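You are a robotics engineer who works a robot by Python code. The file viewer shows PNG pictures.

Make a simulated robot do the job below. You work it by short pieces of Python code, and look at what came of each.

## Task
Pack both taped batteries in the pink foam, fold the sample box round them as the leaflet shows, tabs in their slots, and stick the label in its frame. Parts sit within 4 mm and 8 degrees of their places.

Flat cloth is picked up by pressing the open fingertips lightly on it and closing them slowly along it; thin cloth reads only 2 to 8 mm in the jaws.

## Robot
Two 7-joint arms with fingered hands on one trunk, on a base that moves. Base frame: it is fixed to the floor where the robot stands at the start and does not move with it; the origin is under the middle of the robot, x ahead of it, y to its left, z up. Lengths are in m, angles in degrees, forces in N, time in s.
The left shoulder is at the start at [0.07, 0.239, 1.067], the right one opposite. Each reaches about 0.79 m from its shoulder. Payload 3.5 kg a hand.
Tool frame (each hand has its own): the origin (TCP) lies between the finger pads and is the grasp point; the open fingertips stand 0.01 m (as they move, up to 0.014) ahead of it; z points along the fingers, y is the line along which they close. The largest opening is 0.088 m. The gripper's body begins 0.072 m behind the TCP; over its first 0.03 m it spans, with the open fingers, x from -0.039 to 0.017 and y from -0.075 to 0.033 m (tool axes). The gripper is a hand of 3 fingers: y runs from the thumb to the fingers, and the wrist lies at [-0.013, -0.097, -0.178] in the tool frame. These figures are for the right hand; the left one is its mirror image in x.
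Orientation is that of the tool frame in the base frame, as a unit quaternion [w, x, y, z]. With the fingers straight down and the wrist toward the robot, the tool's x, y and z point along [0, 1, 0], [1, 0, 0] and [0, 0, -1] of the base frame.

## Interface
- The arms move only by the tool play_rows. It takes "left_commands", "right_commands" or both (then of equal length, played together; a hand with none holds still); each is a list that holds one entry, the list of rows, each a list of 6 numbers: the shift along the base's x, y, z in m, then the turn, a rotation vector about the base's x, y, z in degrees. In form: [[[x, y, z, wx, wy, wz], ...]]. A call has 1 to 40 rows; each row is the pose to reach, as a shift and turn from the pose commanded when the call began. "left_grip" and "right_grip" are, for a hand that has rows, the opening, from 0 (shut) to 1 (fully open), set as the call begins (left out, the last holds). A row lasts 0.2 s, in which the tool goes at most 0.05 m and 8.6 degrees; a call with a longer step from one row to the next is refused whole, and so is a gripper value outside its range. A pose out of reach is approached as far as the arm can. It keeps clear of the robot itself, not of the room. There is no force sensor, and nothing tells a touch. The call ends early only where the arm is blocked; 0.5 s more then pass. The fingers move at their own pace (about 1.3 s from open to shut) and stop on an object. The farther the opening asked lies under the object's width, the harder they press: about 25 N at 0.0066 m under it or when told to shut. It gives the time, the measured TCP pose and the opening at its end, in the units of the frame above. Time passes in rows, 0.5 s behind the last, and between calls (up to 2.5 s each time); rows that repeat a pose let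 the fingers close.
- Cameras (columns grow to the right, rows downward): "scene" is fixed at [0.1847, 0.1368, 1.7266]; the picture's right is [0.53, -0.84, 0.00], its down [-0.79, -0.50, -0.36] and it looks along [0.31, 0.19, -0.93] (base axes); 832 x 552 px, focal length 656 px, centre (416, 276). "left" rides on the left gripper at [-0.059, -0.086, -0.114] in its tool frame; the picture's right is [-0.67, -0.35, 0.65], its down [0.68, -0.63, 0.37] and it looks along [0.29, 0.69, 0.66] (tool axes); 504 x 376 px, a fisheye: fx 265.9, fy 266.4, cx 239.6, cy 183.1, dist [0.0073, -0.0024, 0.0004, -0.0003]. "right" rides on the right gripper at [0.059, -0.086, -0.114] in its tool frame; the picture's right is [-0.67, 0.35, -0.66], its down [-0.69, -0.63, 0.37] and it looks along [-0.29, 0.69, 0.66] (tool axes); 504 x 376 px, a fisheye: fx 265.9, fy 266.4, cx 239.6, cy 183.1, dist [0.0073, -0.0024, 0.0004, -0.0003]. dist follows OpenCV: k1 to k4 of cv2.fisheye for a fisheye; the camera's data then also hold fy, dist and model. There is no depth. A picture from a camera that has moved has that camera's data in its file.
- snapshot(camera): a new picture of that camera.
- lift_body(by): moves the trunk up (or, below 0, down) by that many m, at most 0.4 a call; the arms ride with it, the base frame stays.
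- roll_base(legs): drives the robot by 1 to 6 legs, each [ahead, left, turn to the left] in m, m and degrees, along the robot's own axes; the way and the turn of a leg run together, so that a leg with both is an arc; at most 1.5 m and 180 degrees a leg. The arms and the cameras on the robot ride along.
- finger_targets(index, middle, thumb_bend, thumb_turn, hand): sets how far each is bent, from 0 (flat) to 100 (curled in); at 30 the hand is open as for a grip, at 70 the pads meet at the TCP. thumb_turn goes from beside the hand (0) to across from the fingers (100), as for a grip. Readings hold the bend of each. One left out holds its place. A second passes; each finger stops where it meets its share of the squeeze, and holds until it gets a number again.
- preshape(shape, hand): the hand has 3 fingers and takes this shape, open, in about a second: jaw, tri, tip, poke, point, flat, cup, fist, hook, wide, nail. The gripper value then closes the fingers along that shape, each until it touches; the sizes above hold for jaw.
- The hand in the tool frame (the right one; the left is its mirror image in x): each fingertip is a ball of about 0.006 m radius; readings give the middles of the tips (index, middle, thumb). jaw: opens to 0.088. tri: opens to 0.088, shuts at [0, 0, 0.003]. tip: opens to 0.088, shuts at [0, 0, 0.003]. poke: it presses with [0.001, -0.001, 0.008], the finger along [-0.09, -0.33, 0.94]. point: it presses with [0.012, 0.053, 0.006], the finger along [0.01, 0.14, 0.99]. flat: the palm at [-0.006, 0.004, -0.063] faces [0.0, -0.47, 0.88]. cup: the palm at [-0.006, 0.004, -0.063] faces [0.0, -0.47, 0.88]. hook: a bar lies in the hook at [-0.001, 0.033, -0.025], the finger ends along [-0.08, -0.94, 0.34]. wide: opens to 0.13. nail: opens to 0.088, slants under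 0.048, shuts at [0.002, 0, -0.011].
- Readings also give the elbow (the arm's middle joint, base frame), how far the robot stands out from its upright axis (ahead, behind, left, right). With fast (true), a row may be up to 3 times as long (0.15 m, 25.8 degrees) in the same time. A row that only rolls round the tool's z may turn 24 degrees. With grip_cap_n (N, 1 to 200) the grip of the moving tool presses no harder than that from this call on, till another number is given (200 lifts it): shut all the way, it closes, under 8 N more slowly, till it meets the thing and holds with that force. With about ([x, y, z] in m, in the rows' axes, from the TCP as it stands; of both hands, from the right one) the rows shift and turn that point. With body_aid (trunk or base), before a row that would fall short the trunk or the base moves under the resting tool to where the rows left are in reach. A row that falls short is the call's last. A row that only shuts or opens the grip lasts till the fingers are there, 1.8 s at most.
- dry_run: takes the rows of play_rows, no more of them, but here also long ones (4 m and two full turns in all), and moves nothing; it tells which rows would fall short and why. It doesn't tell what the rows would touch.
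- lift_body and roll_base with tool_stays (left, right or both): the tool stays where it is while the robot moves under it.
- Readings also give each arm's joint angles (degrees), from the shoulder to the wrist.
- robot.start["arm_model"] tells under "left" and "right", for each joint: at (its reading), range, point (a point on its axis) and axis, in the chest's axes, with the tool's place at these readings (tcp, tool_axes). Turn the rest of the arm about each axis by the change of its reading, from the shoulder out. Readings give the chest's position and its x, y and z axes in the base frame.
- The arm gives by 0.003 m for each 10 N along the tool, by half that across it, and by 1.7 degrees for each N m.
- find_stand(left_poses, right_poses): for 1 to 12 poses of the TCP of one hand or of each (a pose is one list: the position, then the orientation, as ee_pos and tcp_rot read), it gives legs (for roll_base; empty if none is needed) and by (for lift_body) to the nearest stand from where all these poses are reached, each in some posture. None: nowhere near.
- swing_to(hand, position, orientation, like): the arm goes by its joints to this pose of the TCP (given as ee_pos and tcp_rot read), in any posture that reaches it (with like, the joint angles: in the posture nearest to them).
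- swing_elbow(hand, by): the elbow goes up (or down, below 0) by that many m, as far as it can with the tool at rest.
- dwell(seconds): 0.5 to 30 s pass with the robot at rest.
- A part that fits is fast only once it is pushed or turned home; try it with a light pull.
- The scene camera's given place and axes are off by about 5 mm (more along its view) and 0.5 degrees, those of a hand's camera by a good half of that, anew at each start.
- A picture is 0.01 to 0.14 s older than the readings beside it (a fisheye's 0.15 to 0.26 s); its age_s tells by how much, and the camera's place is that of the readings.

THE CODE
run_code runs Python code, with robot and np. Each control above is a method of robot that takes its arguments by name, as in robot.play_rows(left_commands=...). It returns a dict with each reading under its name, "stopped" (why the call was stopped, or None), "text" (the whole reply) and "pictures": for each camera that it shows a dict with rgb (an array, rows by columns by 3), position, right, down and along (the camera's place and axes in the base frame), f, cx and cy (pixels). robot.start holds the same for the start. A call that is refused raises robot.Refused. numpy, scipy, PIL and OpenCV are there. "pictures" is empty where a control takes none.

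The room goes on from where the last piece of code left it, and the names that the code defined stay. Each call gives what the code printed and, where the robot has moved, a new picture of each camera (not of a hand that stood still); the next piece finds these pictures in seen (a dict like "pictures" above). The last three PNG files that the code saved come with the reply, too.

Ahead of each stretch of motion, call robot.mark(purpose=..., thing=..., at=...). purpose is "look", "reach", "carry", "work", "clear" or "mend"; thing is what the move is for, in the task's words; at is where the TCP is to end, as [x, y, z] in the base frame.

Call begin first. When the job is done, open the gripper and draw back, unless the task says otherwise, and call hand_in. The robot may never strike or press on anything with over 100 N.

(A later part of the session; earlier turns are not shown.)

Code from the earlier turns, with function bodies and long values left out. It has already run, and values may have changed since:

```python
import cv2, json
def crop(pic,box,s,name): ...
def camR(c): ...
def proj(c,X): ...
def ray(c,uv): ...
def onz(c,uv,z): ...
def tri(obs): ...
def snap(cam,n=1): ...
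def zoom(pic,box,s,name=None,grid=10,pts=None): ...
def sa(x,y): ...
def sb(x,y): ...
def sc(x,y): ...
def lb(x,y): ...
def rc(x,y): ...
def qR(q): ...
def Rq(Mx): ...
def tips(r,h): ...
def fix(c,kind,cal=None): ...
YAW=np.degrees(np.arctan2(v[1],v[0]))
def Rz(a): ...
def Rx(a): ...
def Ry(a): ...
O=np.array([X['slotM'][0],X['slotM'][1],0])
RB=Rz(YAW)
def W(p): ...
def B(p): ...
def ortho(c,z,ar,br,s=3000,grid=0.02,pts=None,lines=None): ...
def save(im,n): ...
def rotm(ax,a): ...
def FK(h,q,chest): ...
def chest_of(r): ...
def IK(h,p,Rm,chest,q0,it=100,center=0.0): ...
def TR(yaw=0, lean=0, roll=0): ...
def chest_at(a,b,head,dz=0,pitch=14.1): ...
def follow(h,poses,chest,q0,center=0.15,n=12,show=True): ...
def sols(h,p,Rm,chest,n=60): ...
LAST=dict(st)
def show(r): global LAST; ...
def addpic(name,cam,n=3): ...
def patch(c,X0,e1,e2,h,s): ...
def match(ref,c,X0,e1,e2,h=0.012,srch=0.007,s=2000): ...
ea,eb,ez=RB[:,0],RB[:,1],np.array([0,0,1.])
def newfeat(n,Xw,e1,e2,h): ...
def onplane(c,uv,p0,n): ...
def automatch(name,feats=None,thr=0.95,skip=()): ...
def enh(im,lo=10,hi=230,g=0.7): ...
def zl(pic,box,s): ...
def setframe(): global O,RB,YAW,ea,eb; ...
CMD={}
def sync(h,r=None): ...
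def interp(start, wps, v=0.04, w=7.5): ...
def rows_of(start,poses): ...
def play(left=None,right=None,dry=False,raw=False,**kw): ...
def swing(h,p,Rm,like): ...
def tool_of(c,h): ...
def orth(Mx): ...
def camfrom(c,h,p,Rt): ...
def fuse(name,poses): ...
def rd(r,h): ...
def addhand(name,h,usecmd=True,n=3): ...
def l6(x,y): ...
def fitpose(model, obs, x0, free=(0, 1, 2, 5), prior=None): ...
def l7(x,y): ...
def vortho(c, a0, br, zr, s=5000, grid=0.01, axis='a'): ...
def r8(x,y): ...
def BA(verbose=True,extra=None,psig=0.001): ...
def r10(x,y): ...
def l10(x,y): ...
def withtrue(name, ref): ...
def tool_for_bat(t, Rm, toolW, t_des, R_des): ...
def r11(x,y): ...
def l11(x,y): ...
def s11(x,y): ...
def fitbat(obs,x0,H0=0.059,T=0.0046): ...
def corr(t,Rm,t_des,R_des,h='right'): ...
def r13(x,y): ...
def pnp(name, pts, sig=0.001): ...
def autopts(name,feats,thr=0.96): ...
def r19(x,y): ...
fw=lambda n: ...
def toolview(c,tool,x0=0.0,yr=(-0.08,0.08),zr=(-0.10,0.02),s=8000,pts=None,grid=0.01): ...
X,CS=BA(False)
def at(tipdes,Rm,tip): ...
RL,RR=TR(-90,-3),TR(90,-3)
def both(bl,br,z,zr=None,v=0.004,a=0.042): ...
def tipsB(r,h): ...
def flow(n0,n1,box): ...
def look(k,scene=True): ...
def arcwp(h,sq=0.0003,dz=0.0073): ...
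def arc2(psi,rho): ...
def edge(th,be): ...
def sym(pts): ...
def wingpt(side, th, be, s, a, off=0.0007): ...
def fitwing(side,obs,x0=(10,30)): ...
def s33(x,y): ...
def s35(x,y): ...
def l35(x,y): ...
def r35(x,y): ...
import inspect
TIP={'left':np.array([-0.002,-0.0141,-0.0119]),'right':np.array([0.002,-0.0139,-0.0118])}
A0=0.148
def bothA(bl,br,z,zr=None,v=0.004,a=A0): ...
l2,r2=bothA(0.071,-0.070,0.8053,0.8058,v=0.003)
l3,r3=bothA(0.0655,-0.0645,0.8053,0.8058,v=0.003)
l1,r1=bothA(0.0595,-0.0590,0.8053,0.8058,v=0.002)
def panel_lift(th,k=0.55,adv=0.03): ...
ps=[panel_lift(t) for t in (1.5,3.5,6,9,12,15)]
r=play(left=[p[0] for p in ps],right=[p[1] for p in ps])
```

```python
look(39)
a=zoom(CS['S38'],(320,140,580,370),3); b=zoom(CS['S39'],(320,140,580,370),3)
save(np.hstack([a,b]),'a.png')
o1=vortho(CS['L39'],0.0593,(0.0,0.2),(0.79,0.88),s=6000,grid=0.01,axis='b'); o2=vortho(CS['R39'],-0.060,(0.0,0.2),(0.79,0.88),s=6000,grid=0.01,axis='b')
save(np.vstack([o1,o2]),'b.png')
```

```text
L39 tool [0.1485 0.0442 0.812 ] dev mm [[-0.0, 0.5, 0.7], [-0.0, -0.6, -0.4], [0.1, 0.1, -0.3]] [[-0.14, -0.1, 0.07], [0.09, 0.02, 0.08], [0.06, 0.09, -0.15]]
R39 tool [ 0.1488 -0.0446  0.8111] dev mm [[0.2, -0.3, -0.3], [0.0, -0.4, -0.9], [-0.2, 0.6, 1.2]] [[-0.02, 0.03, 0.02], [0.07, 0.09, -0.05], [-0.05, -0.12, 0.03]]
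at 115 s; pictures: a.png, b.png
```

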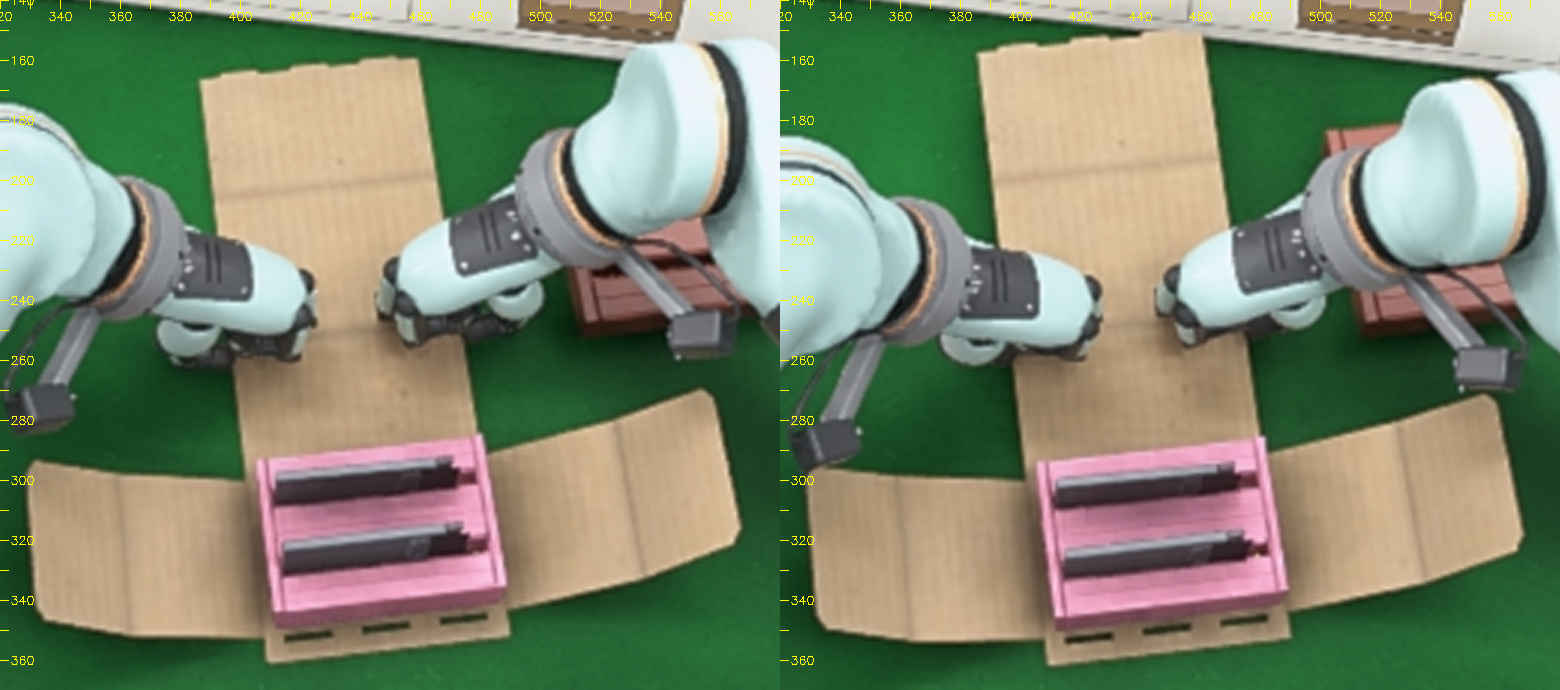

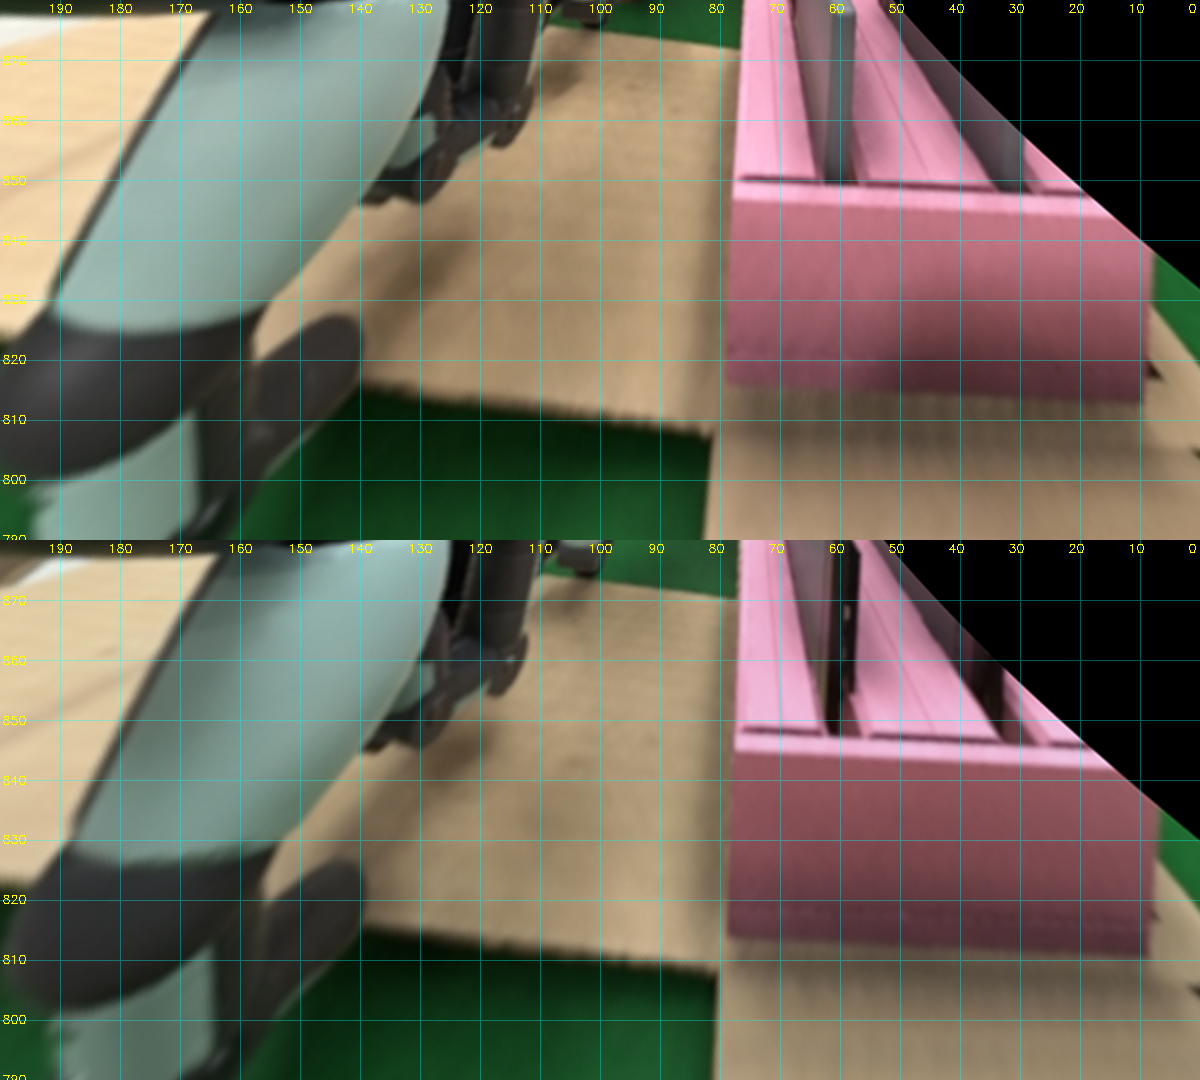

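```python
pL=B(CMD['left'][0]); pR=B(CMD['right'][0])
RH=TR(-90,8)
wl=[(pL+[0,0.002,-0.0003],None),(pL+[0,0.005,-0.0006],None),(pL+[0,0.012,0.0],None),(np.array([0.14,0.08,0.85]),TR(-90,0),0.025),(np.array([0.079,0.125,0.905]),RH,0.035)]
wr=[(pR+[0,0.0004,0],None),(pR+[0,0.0008,0],None)]
play(left=wl,right=wr,dry=True)
robot.mark(purpose='reach',thing='pink foam (to hold the box down)',at=W(wl[-1][0]).tolist())
r=play(left=wl,right=wr)
for h in('left','right'): print(h,r[h+'_bend'],r[h+'_fingertips'],np.round(tipsB(r,h)[2],4))
r=robot.preshape(shape='flat',hand='left'); show(r)
print(r['left_bend'],r['left_fingertips'],np.round(tipsB(r,'left'),4))
```

```text
8 rows every row is in reach
left fingertips at the last pose, as now bent (base frame): [[0.399, 0.363, 0.953], [0.408, 0.369, 0.944], [0.39, 0.377, 0.917]]
right fingertips at the last pose, as now bent (base frame): [[0.559, 0.266, 0.859], [0.567, 0.276, 0.851], [0.571, 0.263, 0.82]]
t 117.1 stopped None
left [0.0791 0.1261 0.9049] y [ 0.002 -0.99  -0.138] z [ 0.004  0.138 -0.99 ] w 0.0237 q [78.5, 59.3, -58.3, 97.2, 126.5, -83.3, -14.0]
right [ 0.1505 -0.0427  0.8118] y [-0.008  0.999  0.054] z [ 0.14   0.055 -0.989] w 0.0238 q [62.3, 24.7, -32.0, 71.5, -131.2, 87.2, 97.3]
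   left meas-cmd mm [ 0.1  1.1 -0.1] deg [-0.06 -0.26  0.1 ]
   right meas-cmd mm [ 1.9  0.5 -0.5] deg [0.12 0.21 0.07]
left [100.0, 93.0, 50.0, 99.0] [[-0.0041, -0.0048, -0.0485], [0.0073, -0.0025, -0.0394], [-0.0019, -0.0151, -0.0109]] [0.0771 0.1395 0.9178]
right [100.0, 93.0, 50.0, 98.0] [[0.0037, -0.0051, -0.0494], [-0.0088, -0.002, -0.0388], [0.0021, -0.0151, -0.0109]] [ 0.147  -0.0583  0.8215]
t 118.0 stopped None
left [0.0795 0.1253 0.9044] y [-0.    -0.991 -0.137] z [ 0.002  0.137 -0.991] w 0.0808 q [78.5, 59.2, -58.4, 97.1, 126.6, -83.4, -14.0]
right [ 0.1507 -0.0426  0.8118] y [-0.008  0.999  0.054] z [ 0.14   0.055 -0.989] w 0.0238 q [62.3, 24.7, -32.0, 71.6, -131.2, 87.2, 97.4]
[8.0, 3.0, 35.0, 26.0] [[-0.0096, 0.074, -0.0151], [0.0085, 0.0863, -0.013], [-0.0392, 0.044, -0.0361]] [[0.0698 0.0499 0.9092]
 [0.0879 0.038  0.9055]
 [0.0402 0.0768 0.9341]]
at 118 s; pictures: scene, left
```

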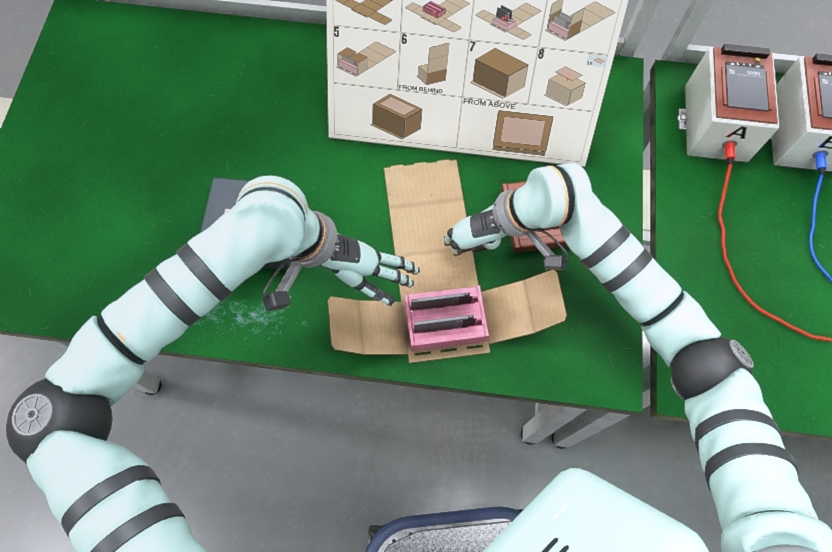

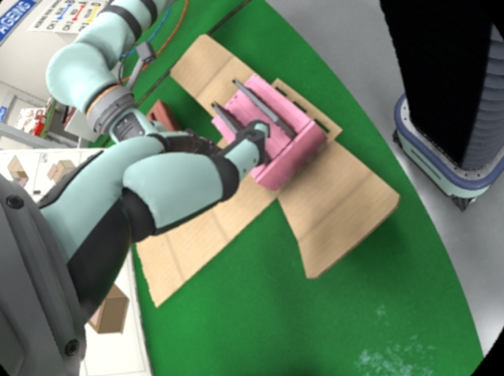

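```python
seen_r=robot.snapshot(camera='right')
look(40)
for k in('S38','S40'):
    print(k)
o1=ortho(CS['S38'],0.8038,(-0.03,0.34),(-0.10,0.10),s=3000,grid=0.01); o2=ortho(CS['S40'],0.8038,(-0.03,0.34),(-0.10,0.10),s=3000,grid=0.01)
o3=ortho(CS['L40'],0.8038,(-0.03,0.34),(-0.10,0.10),s=3000,grid=0.01)
save(np.hstack([o1,o2,o3]),'a.png')
for nm,bx in dict(far=(383,155,465,172),slots=(410,340,492,364),foam=(405,285,492,345),leftedge=(385,165,402,200)).items(): print(nm,flow('S38','S40',bx))
save(ortho(CS['R40'],0.8038,(-0.02,0.32),(-0.13,0.07),s=3500,grid=0.01),'b.png')
```

```text
L40 tool [0.0798 0.125  0.9052] dev mm [[1.2, -0.2, 1.0], [-0.4, 0.2, -0.8], [-0.8, -0.0, -0.2]] [[-0.14, -0.07, -0.08], [0.0, -0.02, 0.02], [0.14, 0.09, 0.05]]
R40 tool [ 0.1497 -0.0436  0.8116] dev mm [[0.2, -1.4, -0.9], [0.9, 1.0, 0.2], [-1.1, 0.4, 0.7]] [[0.04, 0.1, -0.05], [0.04, 0.05, 0.06], [-0.08, -0.15, -0.01]]
S38
S40
far (np.float64(-3.0), np.float64(0.75), 0.993)
slots (np.float64(-0.25), np.float64(0.75), 0.973)
foam (np.float64(-0.75), np.float64(0.75), 0.966)
leftedge (np.float64(-2.75), np.float64(1.0), 0.996)
at 118 s; pictures: a.png, b.png
```

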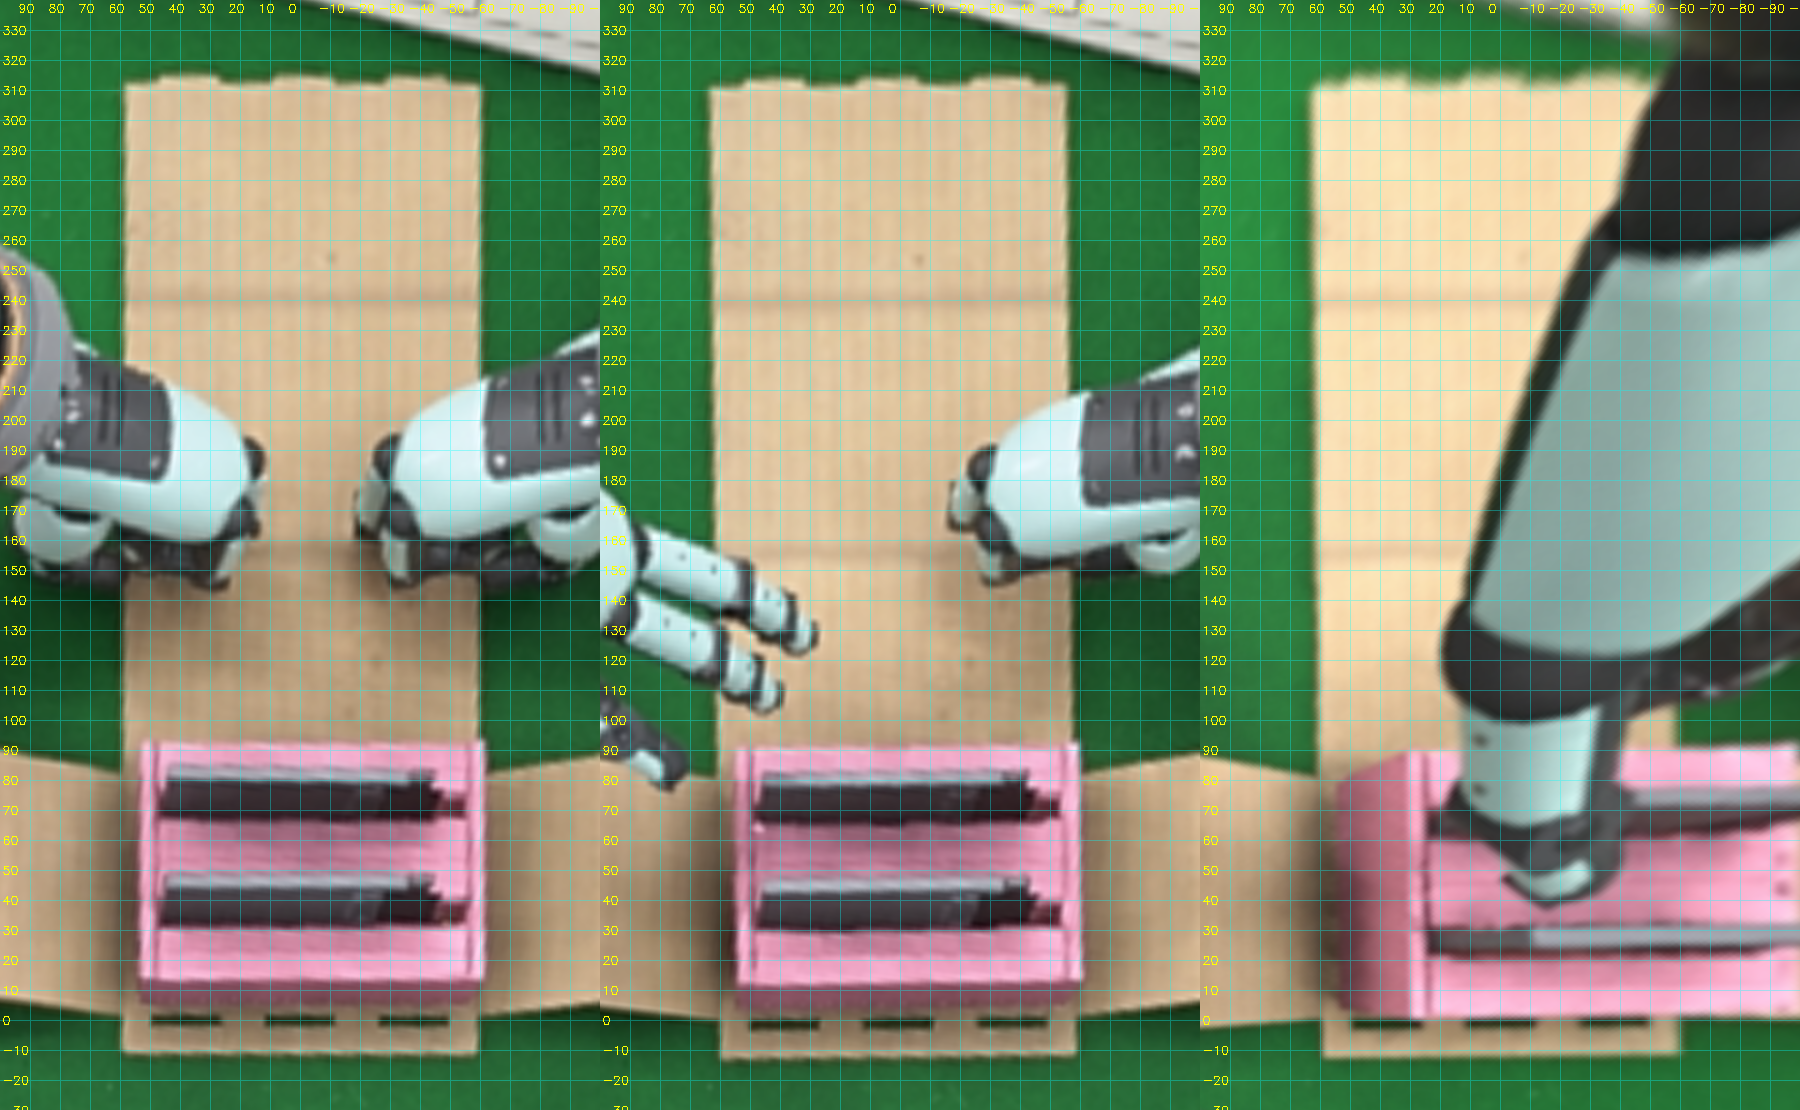

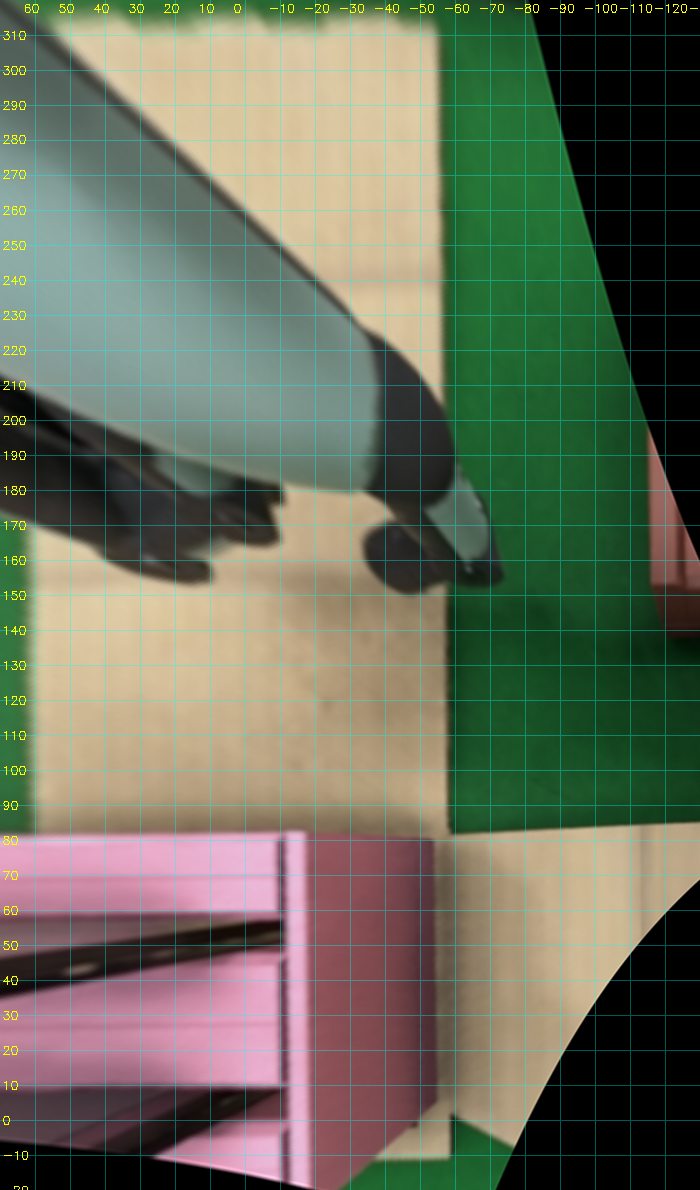

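```python
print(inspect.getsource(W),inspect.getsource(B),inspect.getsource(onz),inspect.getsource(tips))
print(O,YAW,RB)
def flowsub(n0,n1,box,ch=0):
    x0,y0,x1,y1=box
    g=lambda n: cv2.GaussianBlur(CS[n]['rgb'][...,ch].astype(np.float32),(0,0),0.8)
    A,Bq=g(n0),g(n1);T=A[y0:y1,x0:x1]
    f=flow(n0,n1,box);Wm=np.array([[1,0,x0+f[0]],[0,1,y0+f[1]]],np.float32)
    cc,Wm=cv2.findTransformECC(T,Bq,Wm,cv2.MOTION_TRANSLATION,(3,100,1e-6),None,1)
    return Wm[0,2]-x0,Wm[1,2]-y0,cc
ref=flowsub('S38','S40',(340,60,560,125));print('static',ref)
P0=[];P1=[]
for nm,bx in dict(far=(383,155,465,176),slots=(404,346,495,366)).items():
    f=flowsub('S38','S40',bx);c=np.array([(bx[0]+bx[2])/2,(bx[1]+bx[3])/2])
    p0=B(onz(CS['S38'],c,0.8038));p1=B(onz(CS['S38'],c+np.array(f[:2])-np.array(ref[:2]),0.8038));print(nm,f,p0,p1-p0);P0.append(p0);P1.append(p1)
d0=P0[0]-P0[1];d1=P1[0]-P1[1];dy=np.degrees(np.arctan2(d1[1],d1[0])-np.arctan2(d0[1],d0[0]));print(dy)
```

```text
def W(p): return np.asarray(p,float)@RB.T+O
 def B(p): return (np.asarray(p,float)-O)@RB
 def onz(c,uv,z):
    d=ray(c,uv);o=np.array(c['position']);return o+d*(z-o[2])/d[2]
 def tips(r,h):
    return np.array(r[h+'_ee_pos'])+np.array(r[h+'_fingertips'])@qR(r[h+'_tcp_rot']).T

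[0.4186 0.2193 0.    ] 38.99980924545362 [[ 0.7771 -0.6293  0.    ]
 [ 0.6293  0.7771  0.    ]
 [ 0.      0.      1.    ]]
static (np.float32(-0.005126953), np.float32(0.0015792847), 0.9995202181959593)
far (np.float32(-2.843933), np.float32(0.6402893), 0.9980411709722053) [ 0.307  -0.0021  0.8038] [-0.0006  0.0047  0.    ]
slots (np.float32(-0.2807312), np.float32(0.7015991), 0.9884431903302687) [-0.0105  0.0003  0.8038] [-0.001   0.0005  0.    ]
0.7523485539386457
at 118 s; pictures: none, as the robot has not moved
```

```python
def reframe(da,db,dyaw):
    global O,RB,YAW,ea,eb
    O=O+RB@np.array([da,db,0]);YAW=YAW+dyaw;RB=Rz(YAW);ea,eb=RB[:,0],RB[:,1]
O_old,RB_old=O.copy(),RB.copy()
reframe(-0.001,0.0001,0.75)
ims=[ortho(CS[k],z,(-0.02,0.10),(-0.07,0.07),s=4000,grid=0.01) for z in(0.8385,0.870) for k in('S40','L40','R40')]
save(np.vstack([np.hstack(ims[:3]),np.hstack(ims[3:])]),'a.png')
FL=np.array(LAST['left_fingertips'])
RH=TR(-97,8)
pH=at([0.0735,0.028,0.8445],RH,FL[0]);print(pH,[np.round(pH+RB.T@RH@t,4) for t in FL])
play(left=[(pH+[0,0,0.012],RH),(pH,RH)],dry=True)
for a,yw in((0.185,87),(0.195,85),(0.2,90)):
    RR=TR(yw,-3);play(right=[(at([a,-0.07,0.8055],RR,TIP['right']),RR),(at([a,-0.059,0.8055],RR,TIP['right']),RR)],dry=True)
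```

```text
[0.0922 0.1016 0.8398] [array([0.0735, 0.028 , 0.8445]), array([0.09  , 0.014 , 0.8407]), array([0.0474, 0.0582, 0.8695])]
3 rows every row is in reach
left fingertips at the last pose, as now bent (base frame): [[0.456, 0.287, 0.843], [0.478, 0.288, 0.841], [0.417, 0.294, 0.87]]
3 rows every row is in reach
right fingertips at the last pose, as now bent (base frame): [[0.593, 0.295, 0.842], [0.601, 0.304, 0.832], [0.599, 0.29, 0.803]]
3 rows every row is in reach
right fingertips at the last pose, as now bent (base frame): [[0.601, 0.302, 0.842], [0.609, 0.311, 0.832], [0.607, 0.297, 0.803]]
3 rows every row is in reach
right fingertips at the last pose, as now bent (base frame): [[0.604, 0.305, 0.842], [0.612, 0.314, 0.832], [0.611, 0.3, 0.803]]
at 118 s; pictures: scene, a.png
```

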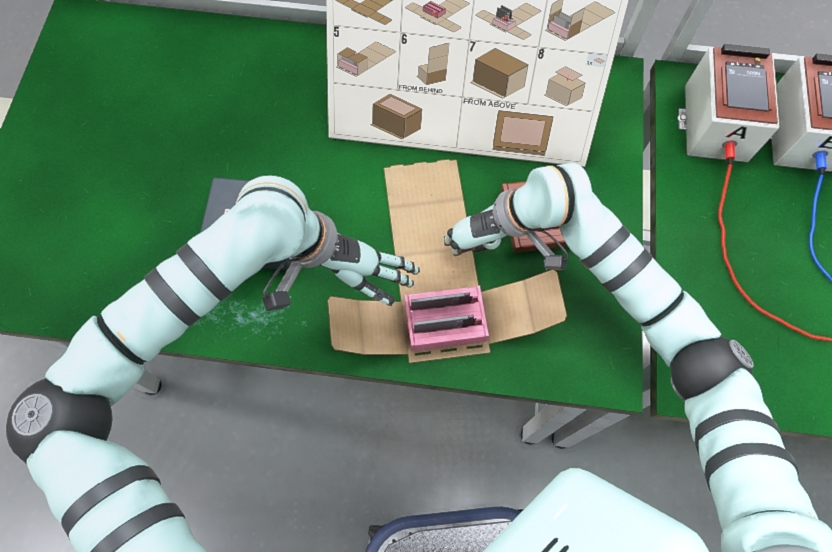

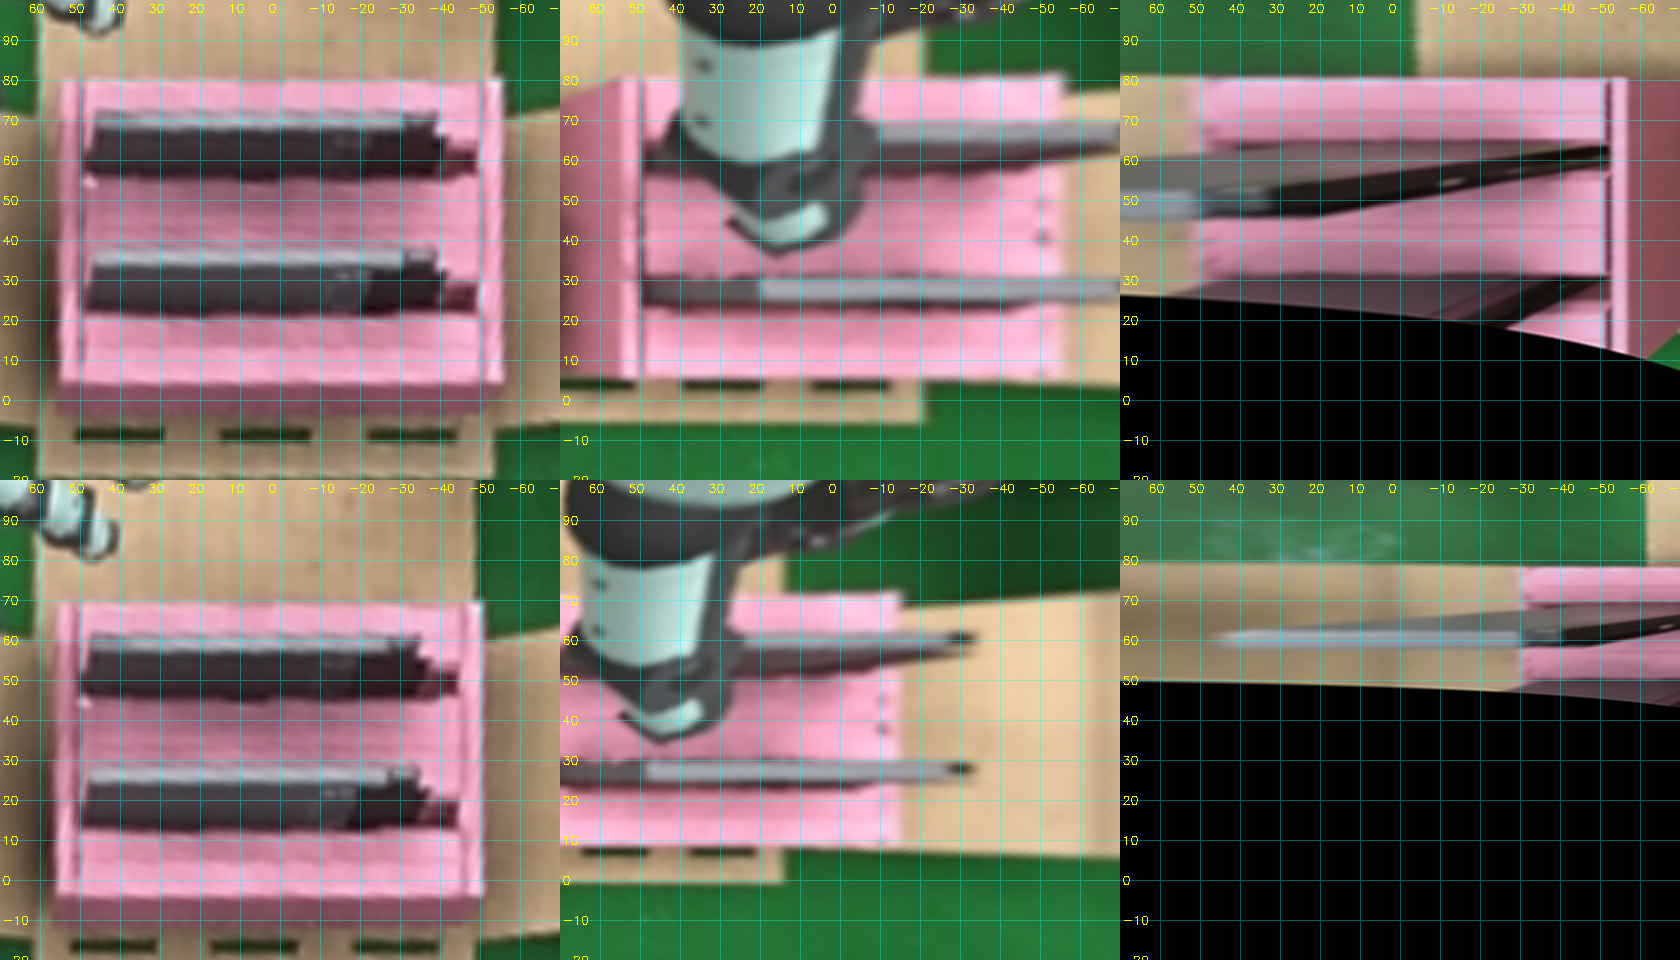

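```python
TIP['right']=np.array([0.0021,-0.0151,-0.0109])
RR=TR(89,-4.5); A1=0.195
pH=at([0.0735,0.031,0.8445],RH,FL[0])
wl=[(pH+[0.002,0.008,0.030],RH,0.02),(pH+[0,0,0.006],RH,0.012),(pH+[0,0,-0.005],RH,0.003)]
wr=[(at([A1,-0.071,0.815],RR,TIP['right']),RR,0.02),(at([A1,-0.070,0.8058],RR,TIP['right']),RR,0.003),(at([A1,-0.0655,0.8058],RR,TIP['right']),RR,0.003)]
robot.mark(purpose='mend',thing='back wall of the sample box (slipped off the nail); left holds the foam down',at=W(wr[-1][0]).tolist())
r=play(left=wl,right=wr)
for h in('left','right'): print(h,r[h+'_bend'],r[h+'_fingertips'],np.round(tipsB(r,h),4))
```

```text
t 120.3 stopped None
left [0.092  0.1049 0.8351] y [-0.118 -0.984 -0.136] z [ 0.013  0.136 -0.991] w 0.0 q [73.3, 50.6, -59.6, 88.8, 121.7, -81.8, -24.7]
right [ 0.2002 -0.0528  0.7966] y [0.016 0.996 0.082] z [-0.004  0.082 -0.997] w 0.0233 q [78.7, 15.4, -32.0, 28.4, -121.2, 89.9, 75.6]
   left meas-cmd mm [-0.3  0.2  0.3] deg [-0.15  0.21  0.21]
   right meas-cmd mm [ 2.8 -3.1  0.5] deg [0.22 0.28 0.09]
left [0.0, 1.0, 70.0, 0.0] [[-0.0089, 0.081, -0.0208], [0.0087, 0.087, -0.0134], [-0.0336, 0.0482, -0.0406]] [[0.0733 0.0234 0.8447]
 [0.0902 0.0164 0.8365]
 [0.0524 0.0559 0.8689]]
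right [100.0, 93.0, 50.0, 98.0] [[0.0037, -0.0051, -0.0494], [-0.0088, -0.002, -0.0388], [0.002, -0.0158, -0.0121]] [[ 0.1966 -0.0619  0.8454]
 [ 0.2091 -0.0581  0.8351]
 [ 0.198  -0.0695  0.8074]]
at 120 s; pictures: scene, right, left
```

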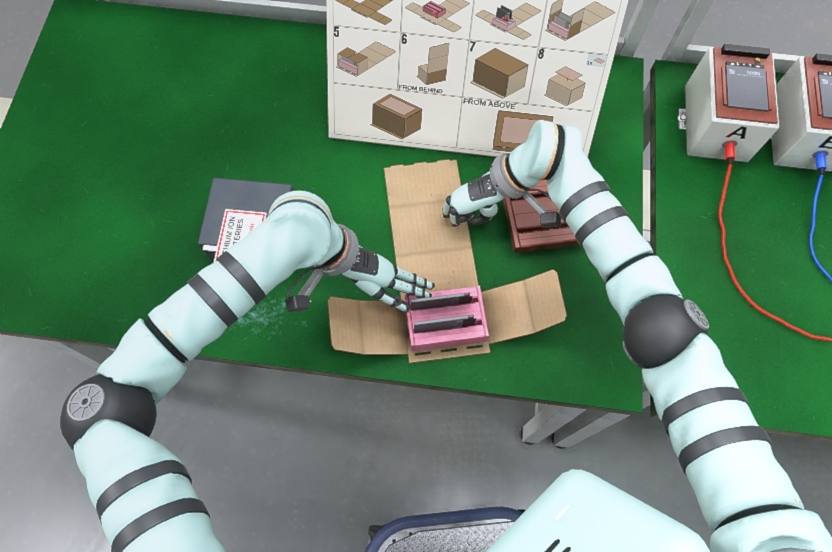

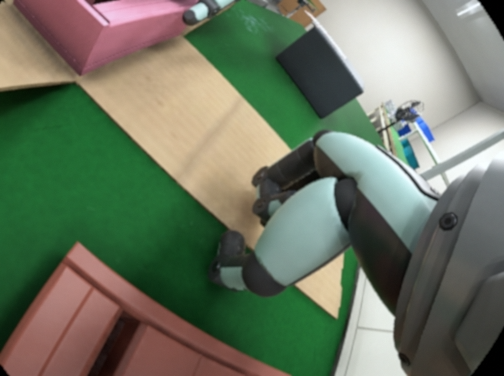

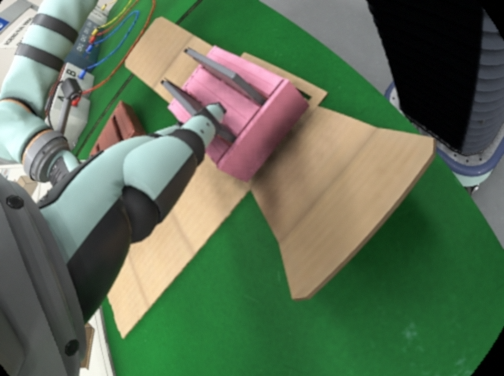

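```python
look(41)
o=ortho(CS['R41'],0.8033,(0.10,0.32),(-0.12,0.07),s=4500,grid=0.01)
o2=ortho(CS['L41'],0.8385,(-0.02,0.20),(-0.08,0.11),s=4500,grid=0.01)
save(np.hstack([o,o2]),'a.png')
save(zoom(CS['S41'],(340,240,500,370),7),'b.png')
```

```text
L41 tool [0.0921 0.1049 0.8355] dev mm [[0.1, 0.4, 1.1], [-0.2, -0.1, -0.4], [0.1, -0.3, -0.7]] [[-0.16, -0.01, 0.0], [0.0, 0.11, 0.1], [0.15, -0.1, -0.11]]
R41 tool [ 0.1991 -0.0511  0.7962] dev mm [[0.6, 0.1, -0.3], [1.1, -1.6, 0.4], [-1.7, 1.5, -0.1]] [[0.06, 0.11, 0.13], [0.08, 0.08, -0.02], [-0.14, -0.19, -0.11]]
at 120 s; pictures: a.png, b.png
```

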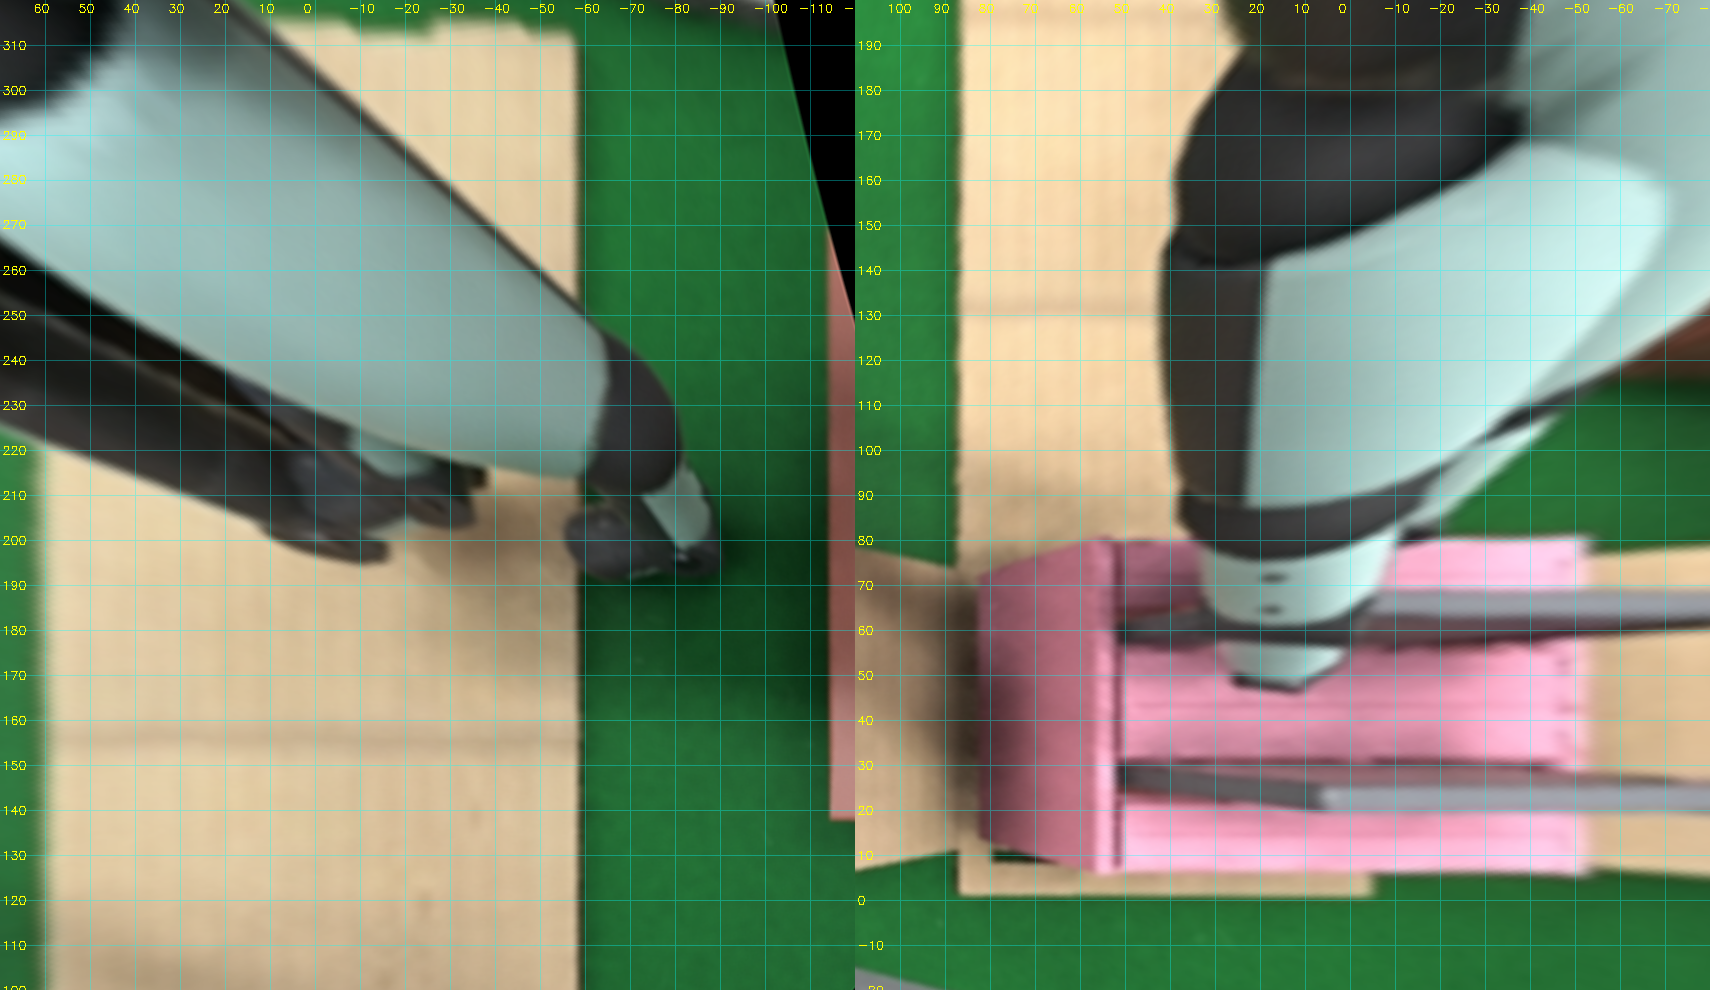

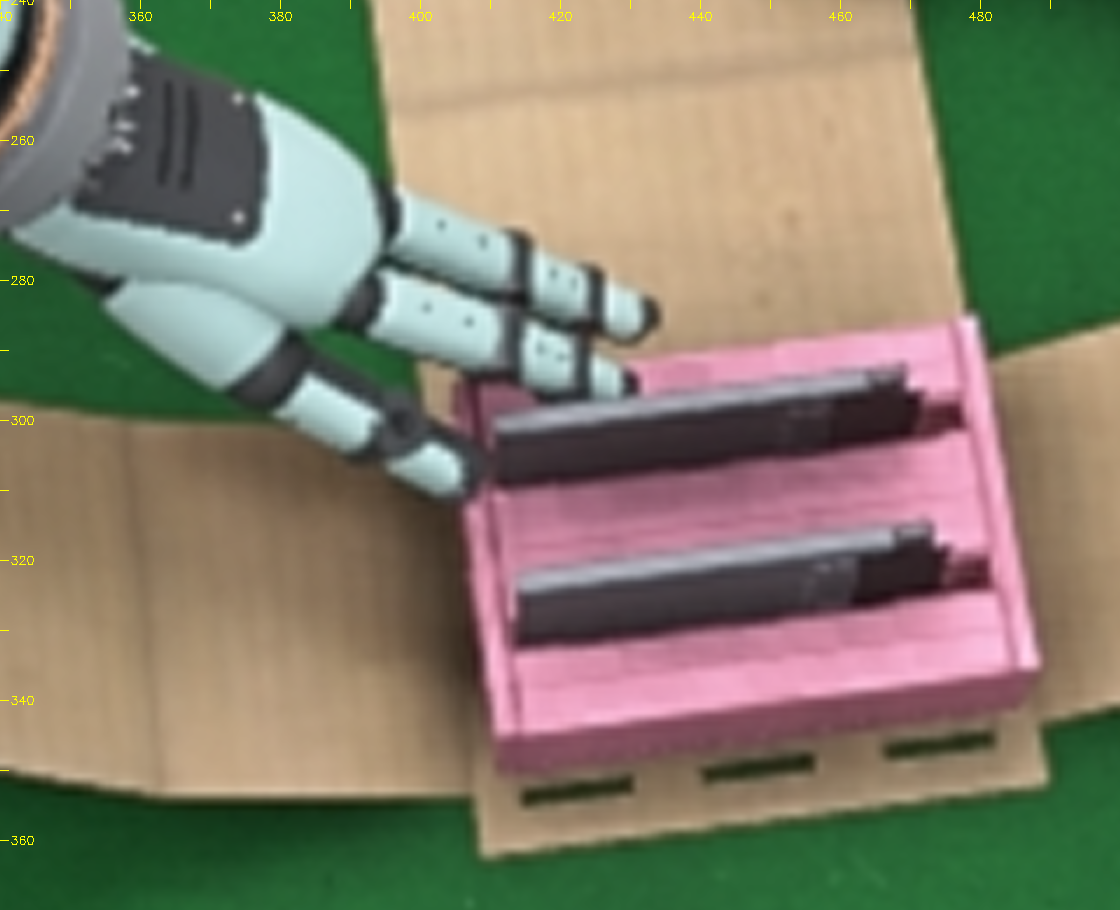

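```python
pL=B(CMD['left'][0])
wl=[(pL+[0.0003,0.0005,-0.0055],None,0.003)]
wr=[(at([A1,-0.0645,0.8058],RR,TIP['right']),RR),(at([A1,-0.056,0.8058],RR,TIP['right']),RR,0.0022)]
robot.mark(purpose='work',thing='back wall of the sample box',at=W(wr[-1][0]).tolist())
r=play(left=wl,right=wr)
for h in('left','right'): print(h,r[h+'_bend'],r[h+'_fingertips'],np.round(tipsB(r,h),4))
look(42)
for nm,bx in dict(far=(383,155,465,176),slots=(404,346,495,366)).items(): print(nm,flowsub('S41','S42',bx))
o=ortho(CS['R42'],0.8033,(0.10,0.32),(-0.12,0.07),s=4500,grid=0.01);save(o,'a.png')
```

```text
t 121.7 stopped None
left [0.093  0.1052 0.83  ] y [-0.119 -0.984 -0.136] z [ 0.015  0.135 -0.991] w 0.0806 q [72.9, 50.2, -59.6, 88.2, 121.4, -81.6, -25.3]
right [ 0.1994 -0.0411  0.7971] y [0.016 0.997 0.079] z [-0.005  0.079 -0.997] w 0.0236 q [79.6, 14.0, -32.1, 27.0, -121.1, 89.1, 76.1]
   left meas-cmd mm [0.5 0.  0.7] deg [-0.19  0.12  0.09]
   right meas-cmd mm [ 2.  -0.9  1. ] deg [0.01 0.36 0.09]
left [0.0, 0.0, 70.0, 0.0] [[-0.0089, 0.081, -0.0208], [0.0087, 0.087, -0.0134], [-0.0336, 0.0482, -0.0406]] [[0.0742 0.0238 0.8396]
 [0.0911 0.0167 0.8315]
 [0.0533 0.0563 0.8637]]
right [100.0, 93.0, 50.0, 98.0] [[0.0037, -0.0051, -0.0494], [-0.0088, -0.002, -0.0388], [0.002, -0.0154, -0.0111]] [[ 0.1958 -0.05    0.846 ]
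 [ 0.2083 -0.0462  0.8356]
 [ 0.1972 -0.0573  0.807 ]]
L42 tool [0.0931 0.1051 0.8302] dev mm [[0.7, -0.1, 1.0], [-0.1, 0.0, -0.2], [-0.6, 0.0, -0.8]] [[-0.11, -0.03, -0.03], [-0.04, 0.07, 0.06], [0.15, -0.04, -0.03]]
R42 tool [ 0.1986 -0.0406  0.7967] dev mm [[0.5, 0.0, 0.2], [0.8, -0.5, 0.4], [-1.2, 0.4, -0.6]] [[0.14, 0.07, 0.06], [-0.07, 0.14, 0.02], [-0.08, -0.21, -0.08]]
far (np.float32(-5.991394), np.float32(0.7218933), 0.9888120451811225)
slots (np.float32(0.91259766), np.float32(-0.19802856), 0.9447303661545698)
at 122 s; pictures: scene, right, left, a.png
```

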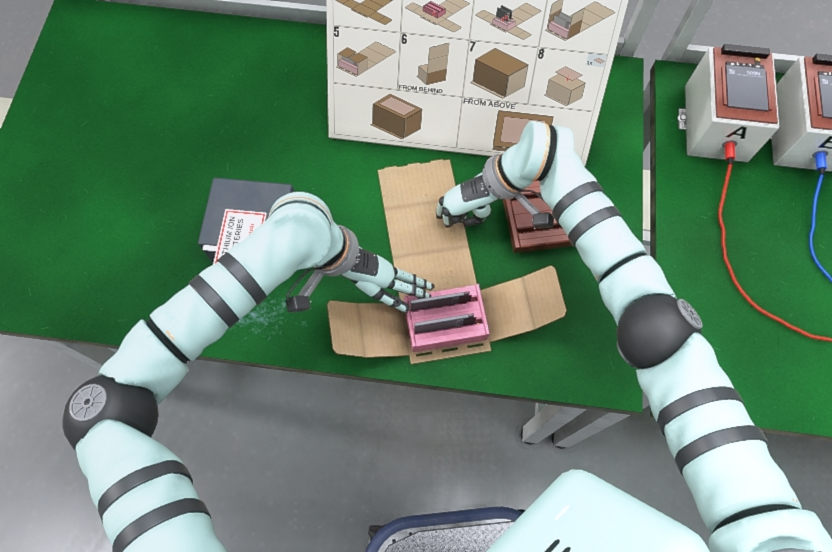

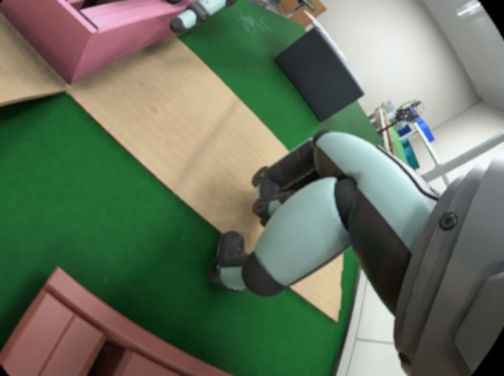

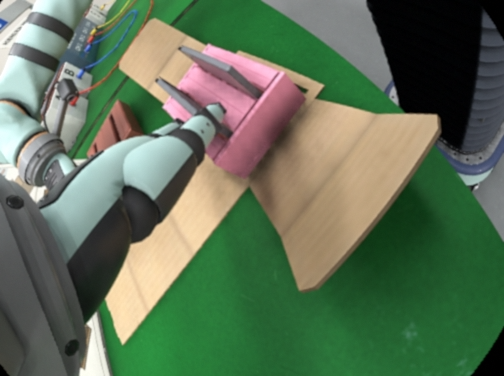

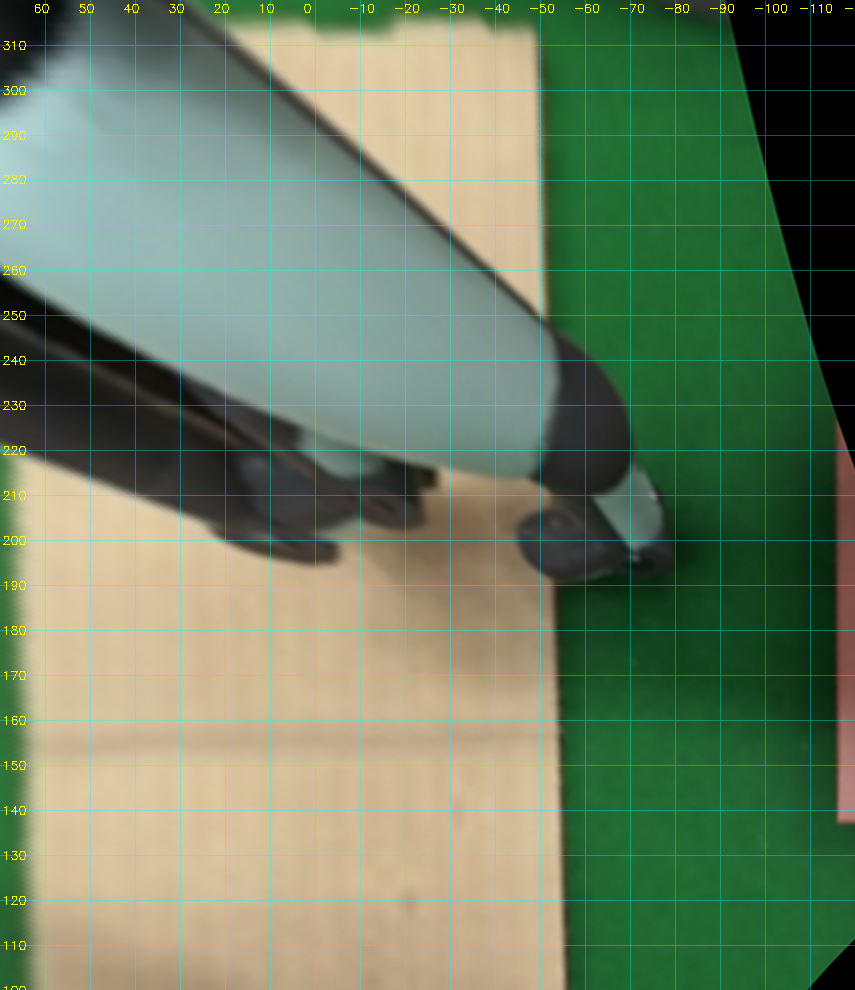

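```python
tp=tips(LAST,'left')
a=zoom(CS['S42'],(380,260,500,370),7,pts=proj(CS['S42'],tp))
b=zoom(CS['R42'],(0,0,240,110),7,pts=proj(CS['R42'],tp))
save(a,'a.png');save(b,'b.png')
print(LAST['text'])
save(zoom(CS['L42'],(140,30,330,200),5,pts=proj(CS['L42'],tp)),'c.png')
```

```text
clock: 121.7
left_ee_pos: [0.422, 0.3591, 0.83]
left_tcp_rot: [-0.065, 0.957, 0.282, -0.02]
left_width: 0.0806
left_shape: flat
left_bend: [0.0, 0.0, 70.0, 0.0]
left_fingertips: [[-0.0089, 0.081, -0.0208], [0.0087, 0.087, -0.0134], [-0.0336, 0.0482, -0.0406]]
left_joint angles: [72.9, 50.2, -59.6, 88.2, 121.4, -81.6, -25.3]
left_elbow: [0.1043, 0.4622, 1.0343]
right_ee_pos: [0.5973, 0.3147, 0.7971]
right_tcp_rot: [-0.016, -0.332, 0.942, 0.036]
right_width: 0.0236
right_shape: fingers
right_bend: [100.0, 93.0, 50.0, 98.0]
right_fingertips: [[0.0037, -0.0051, -0.0494], [-0.0088, -0.002, -0.0388], [0.002, -0.0154, -0.0111]]
right_joint angles: [79.6, 14.0, -32.1, 27.0, -121.1, 89.1, 76.1]
right_elbow: [0.5086, 0.003, 1.0064]
left joints allow a turn about the tool's z of: [80.0, -130.0]
right joints allow a turn about the tool's z of: [60.0, 0.0]
trunk travel left (down, up): [-0.18, 0.275]
robot x, y, heading: [0.0762, -0.0602, 38.0]
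stands out: [0.703, 0.259, 0.462, 0.302]
chest position: [0.1053, -0.0369, 1.0995]
chest axes: [[0.7721, 0.6026, -0.2019], [-0.6153, 0.7883, 0.0], [0.1591, 0.1242, 0.9794]]
at 122 s; pictures: a.png, b.png, c.png
```

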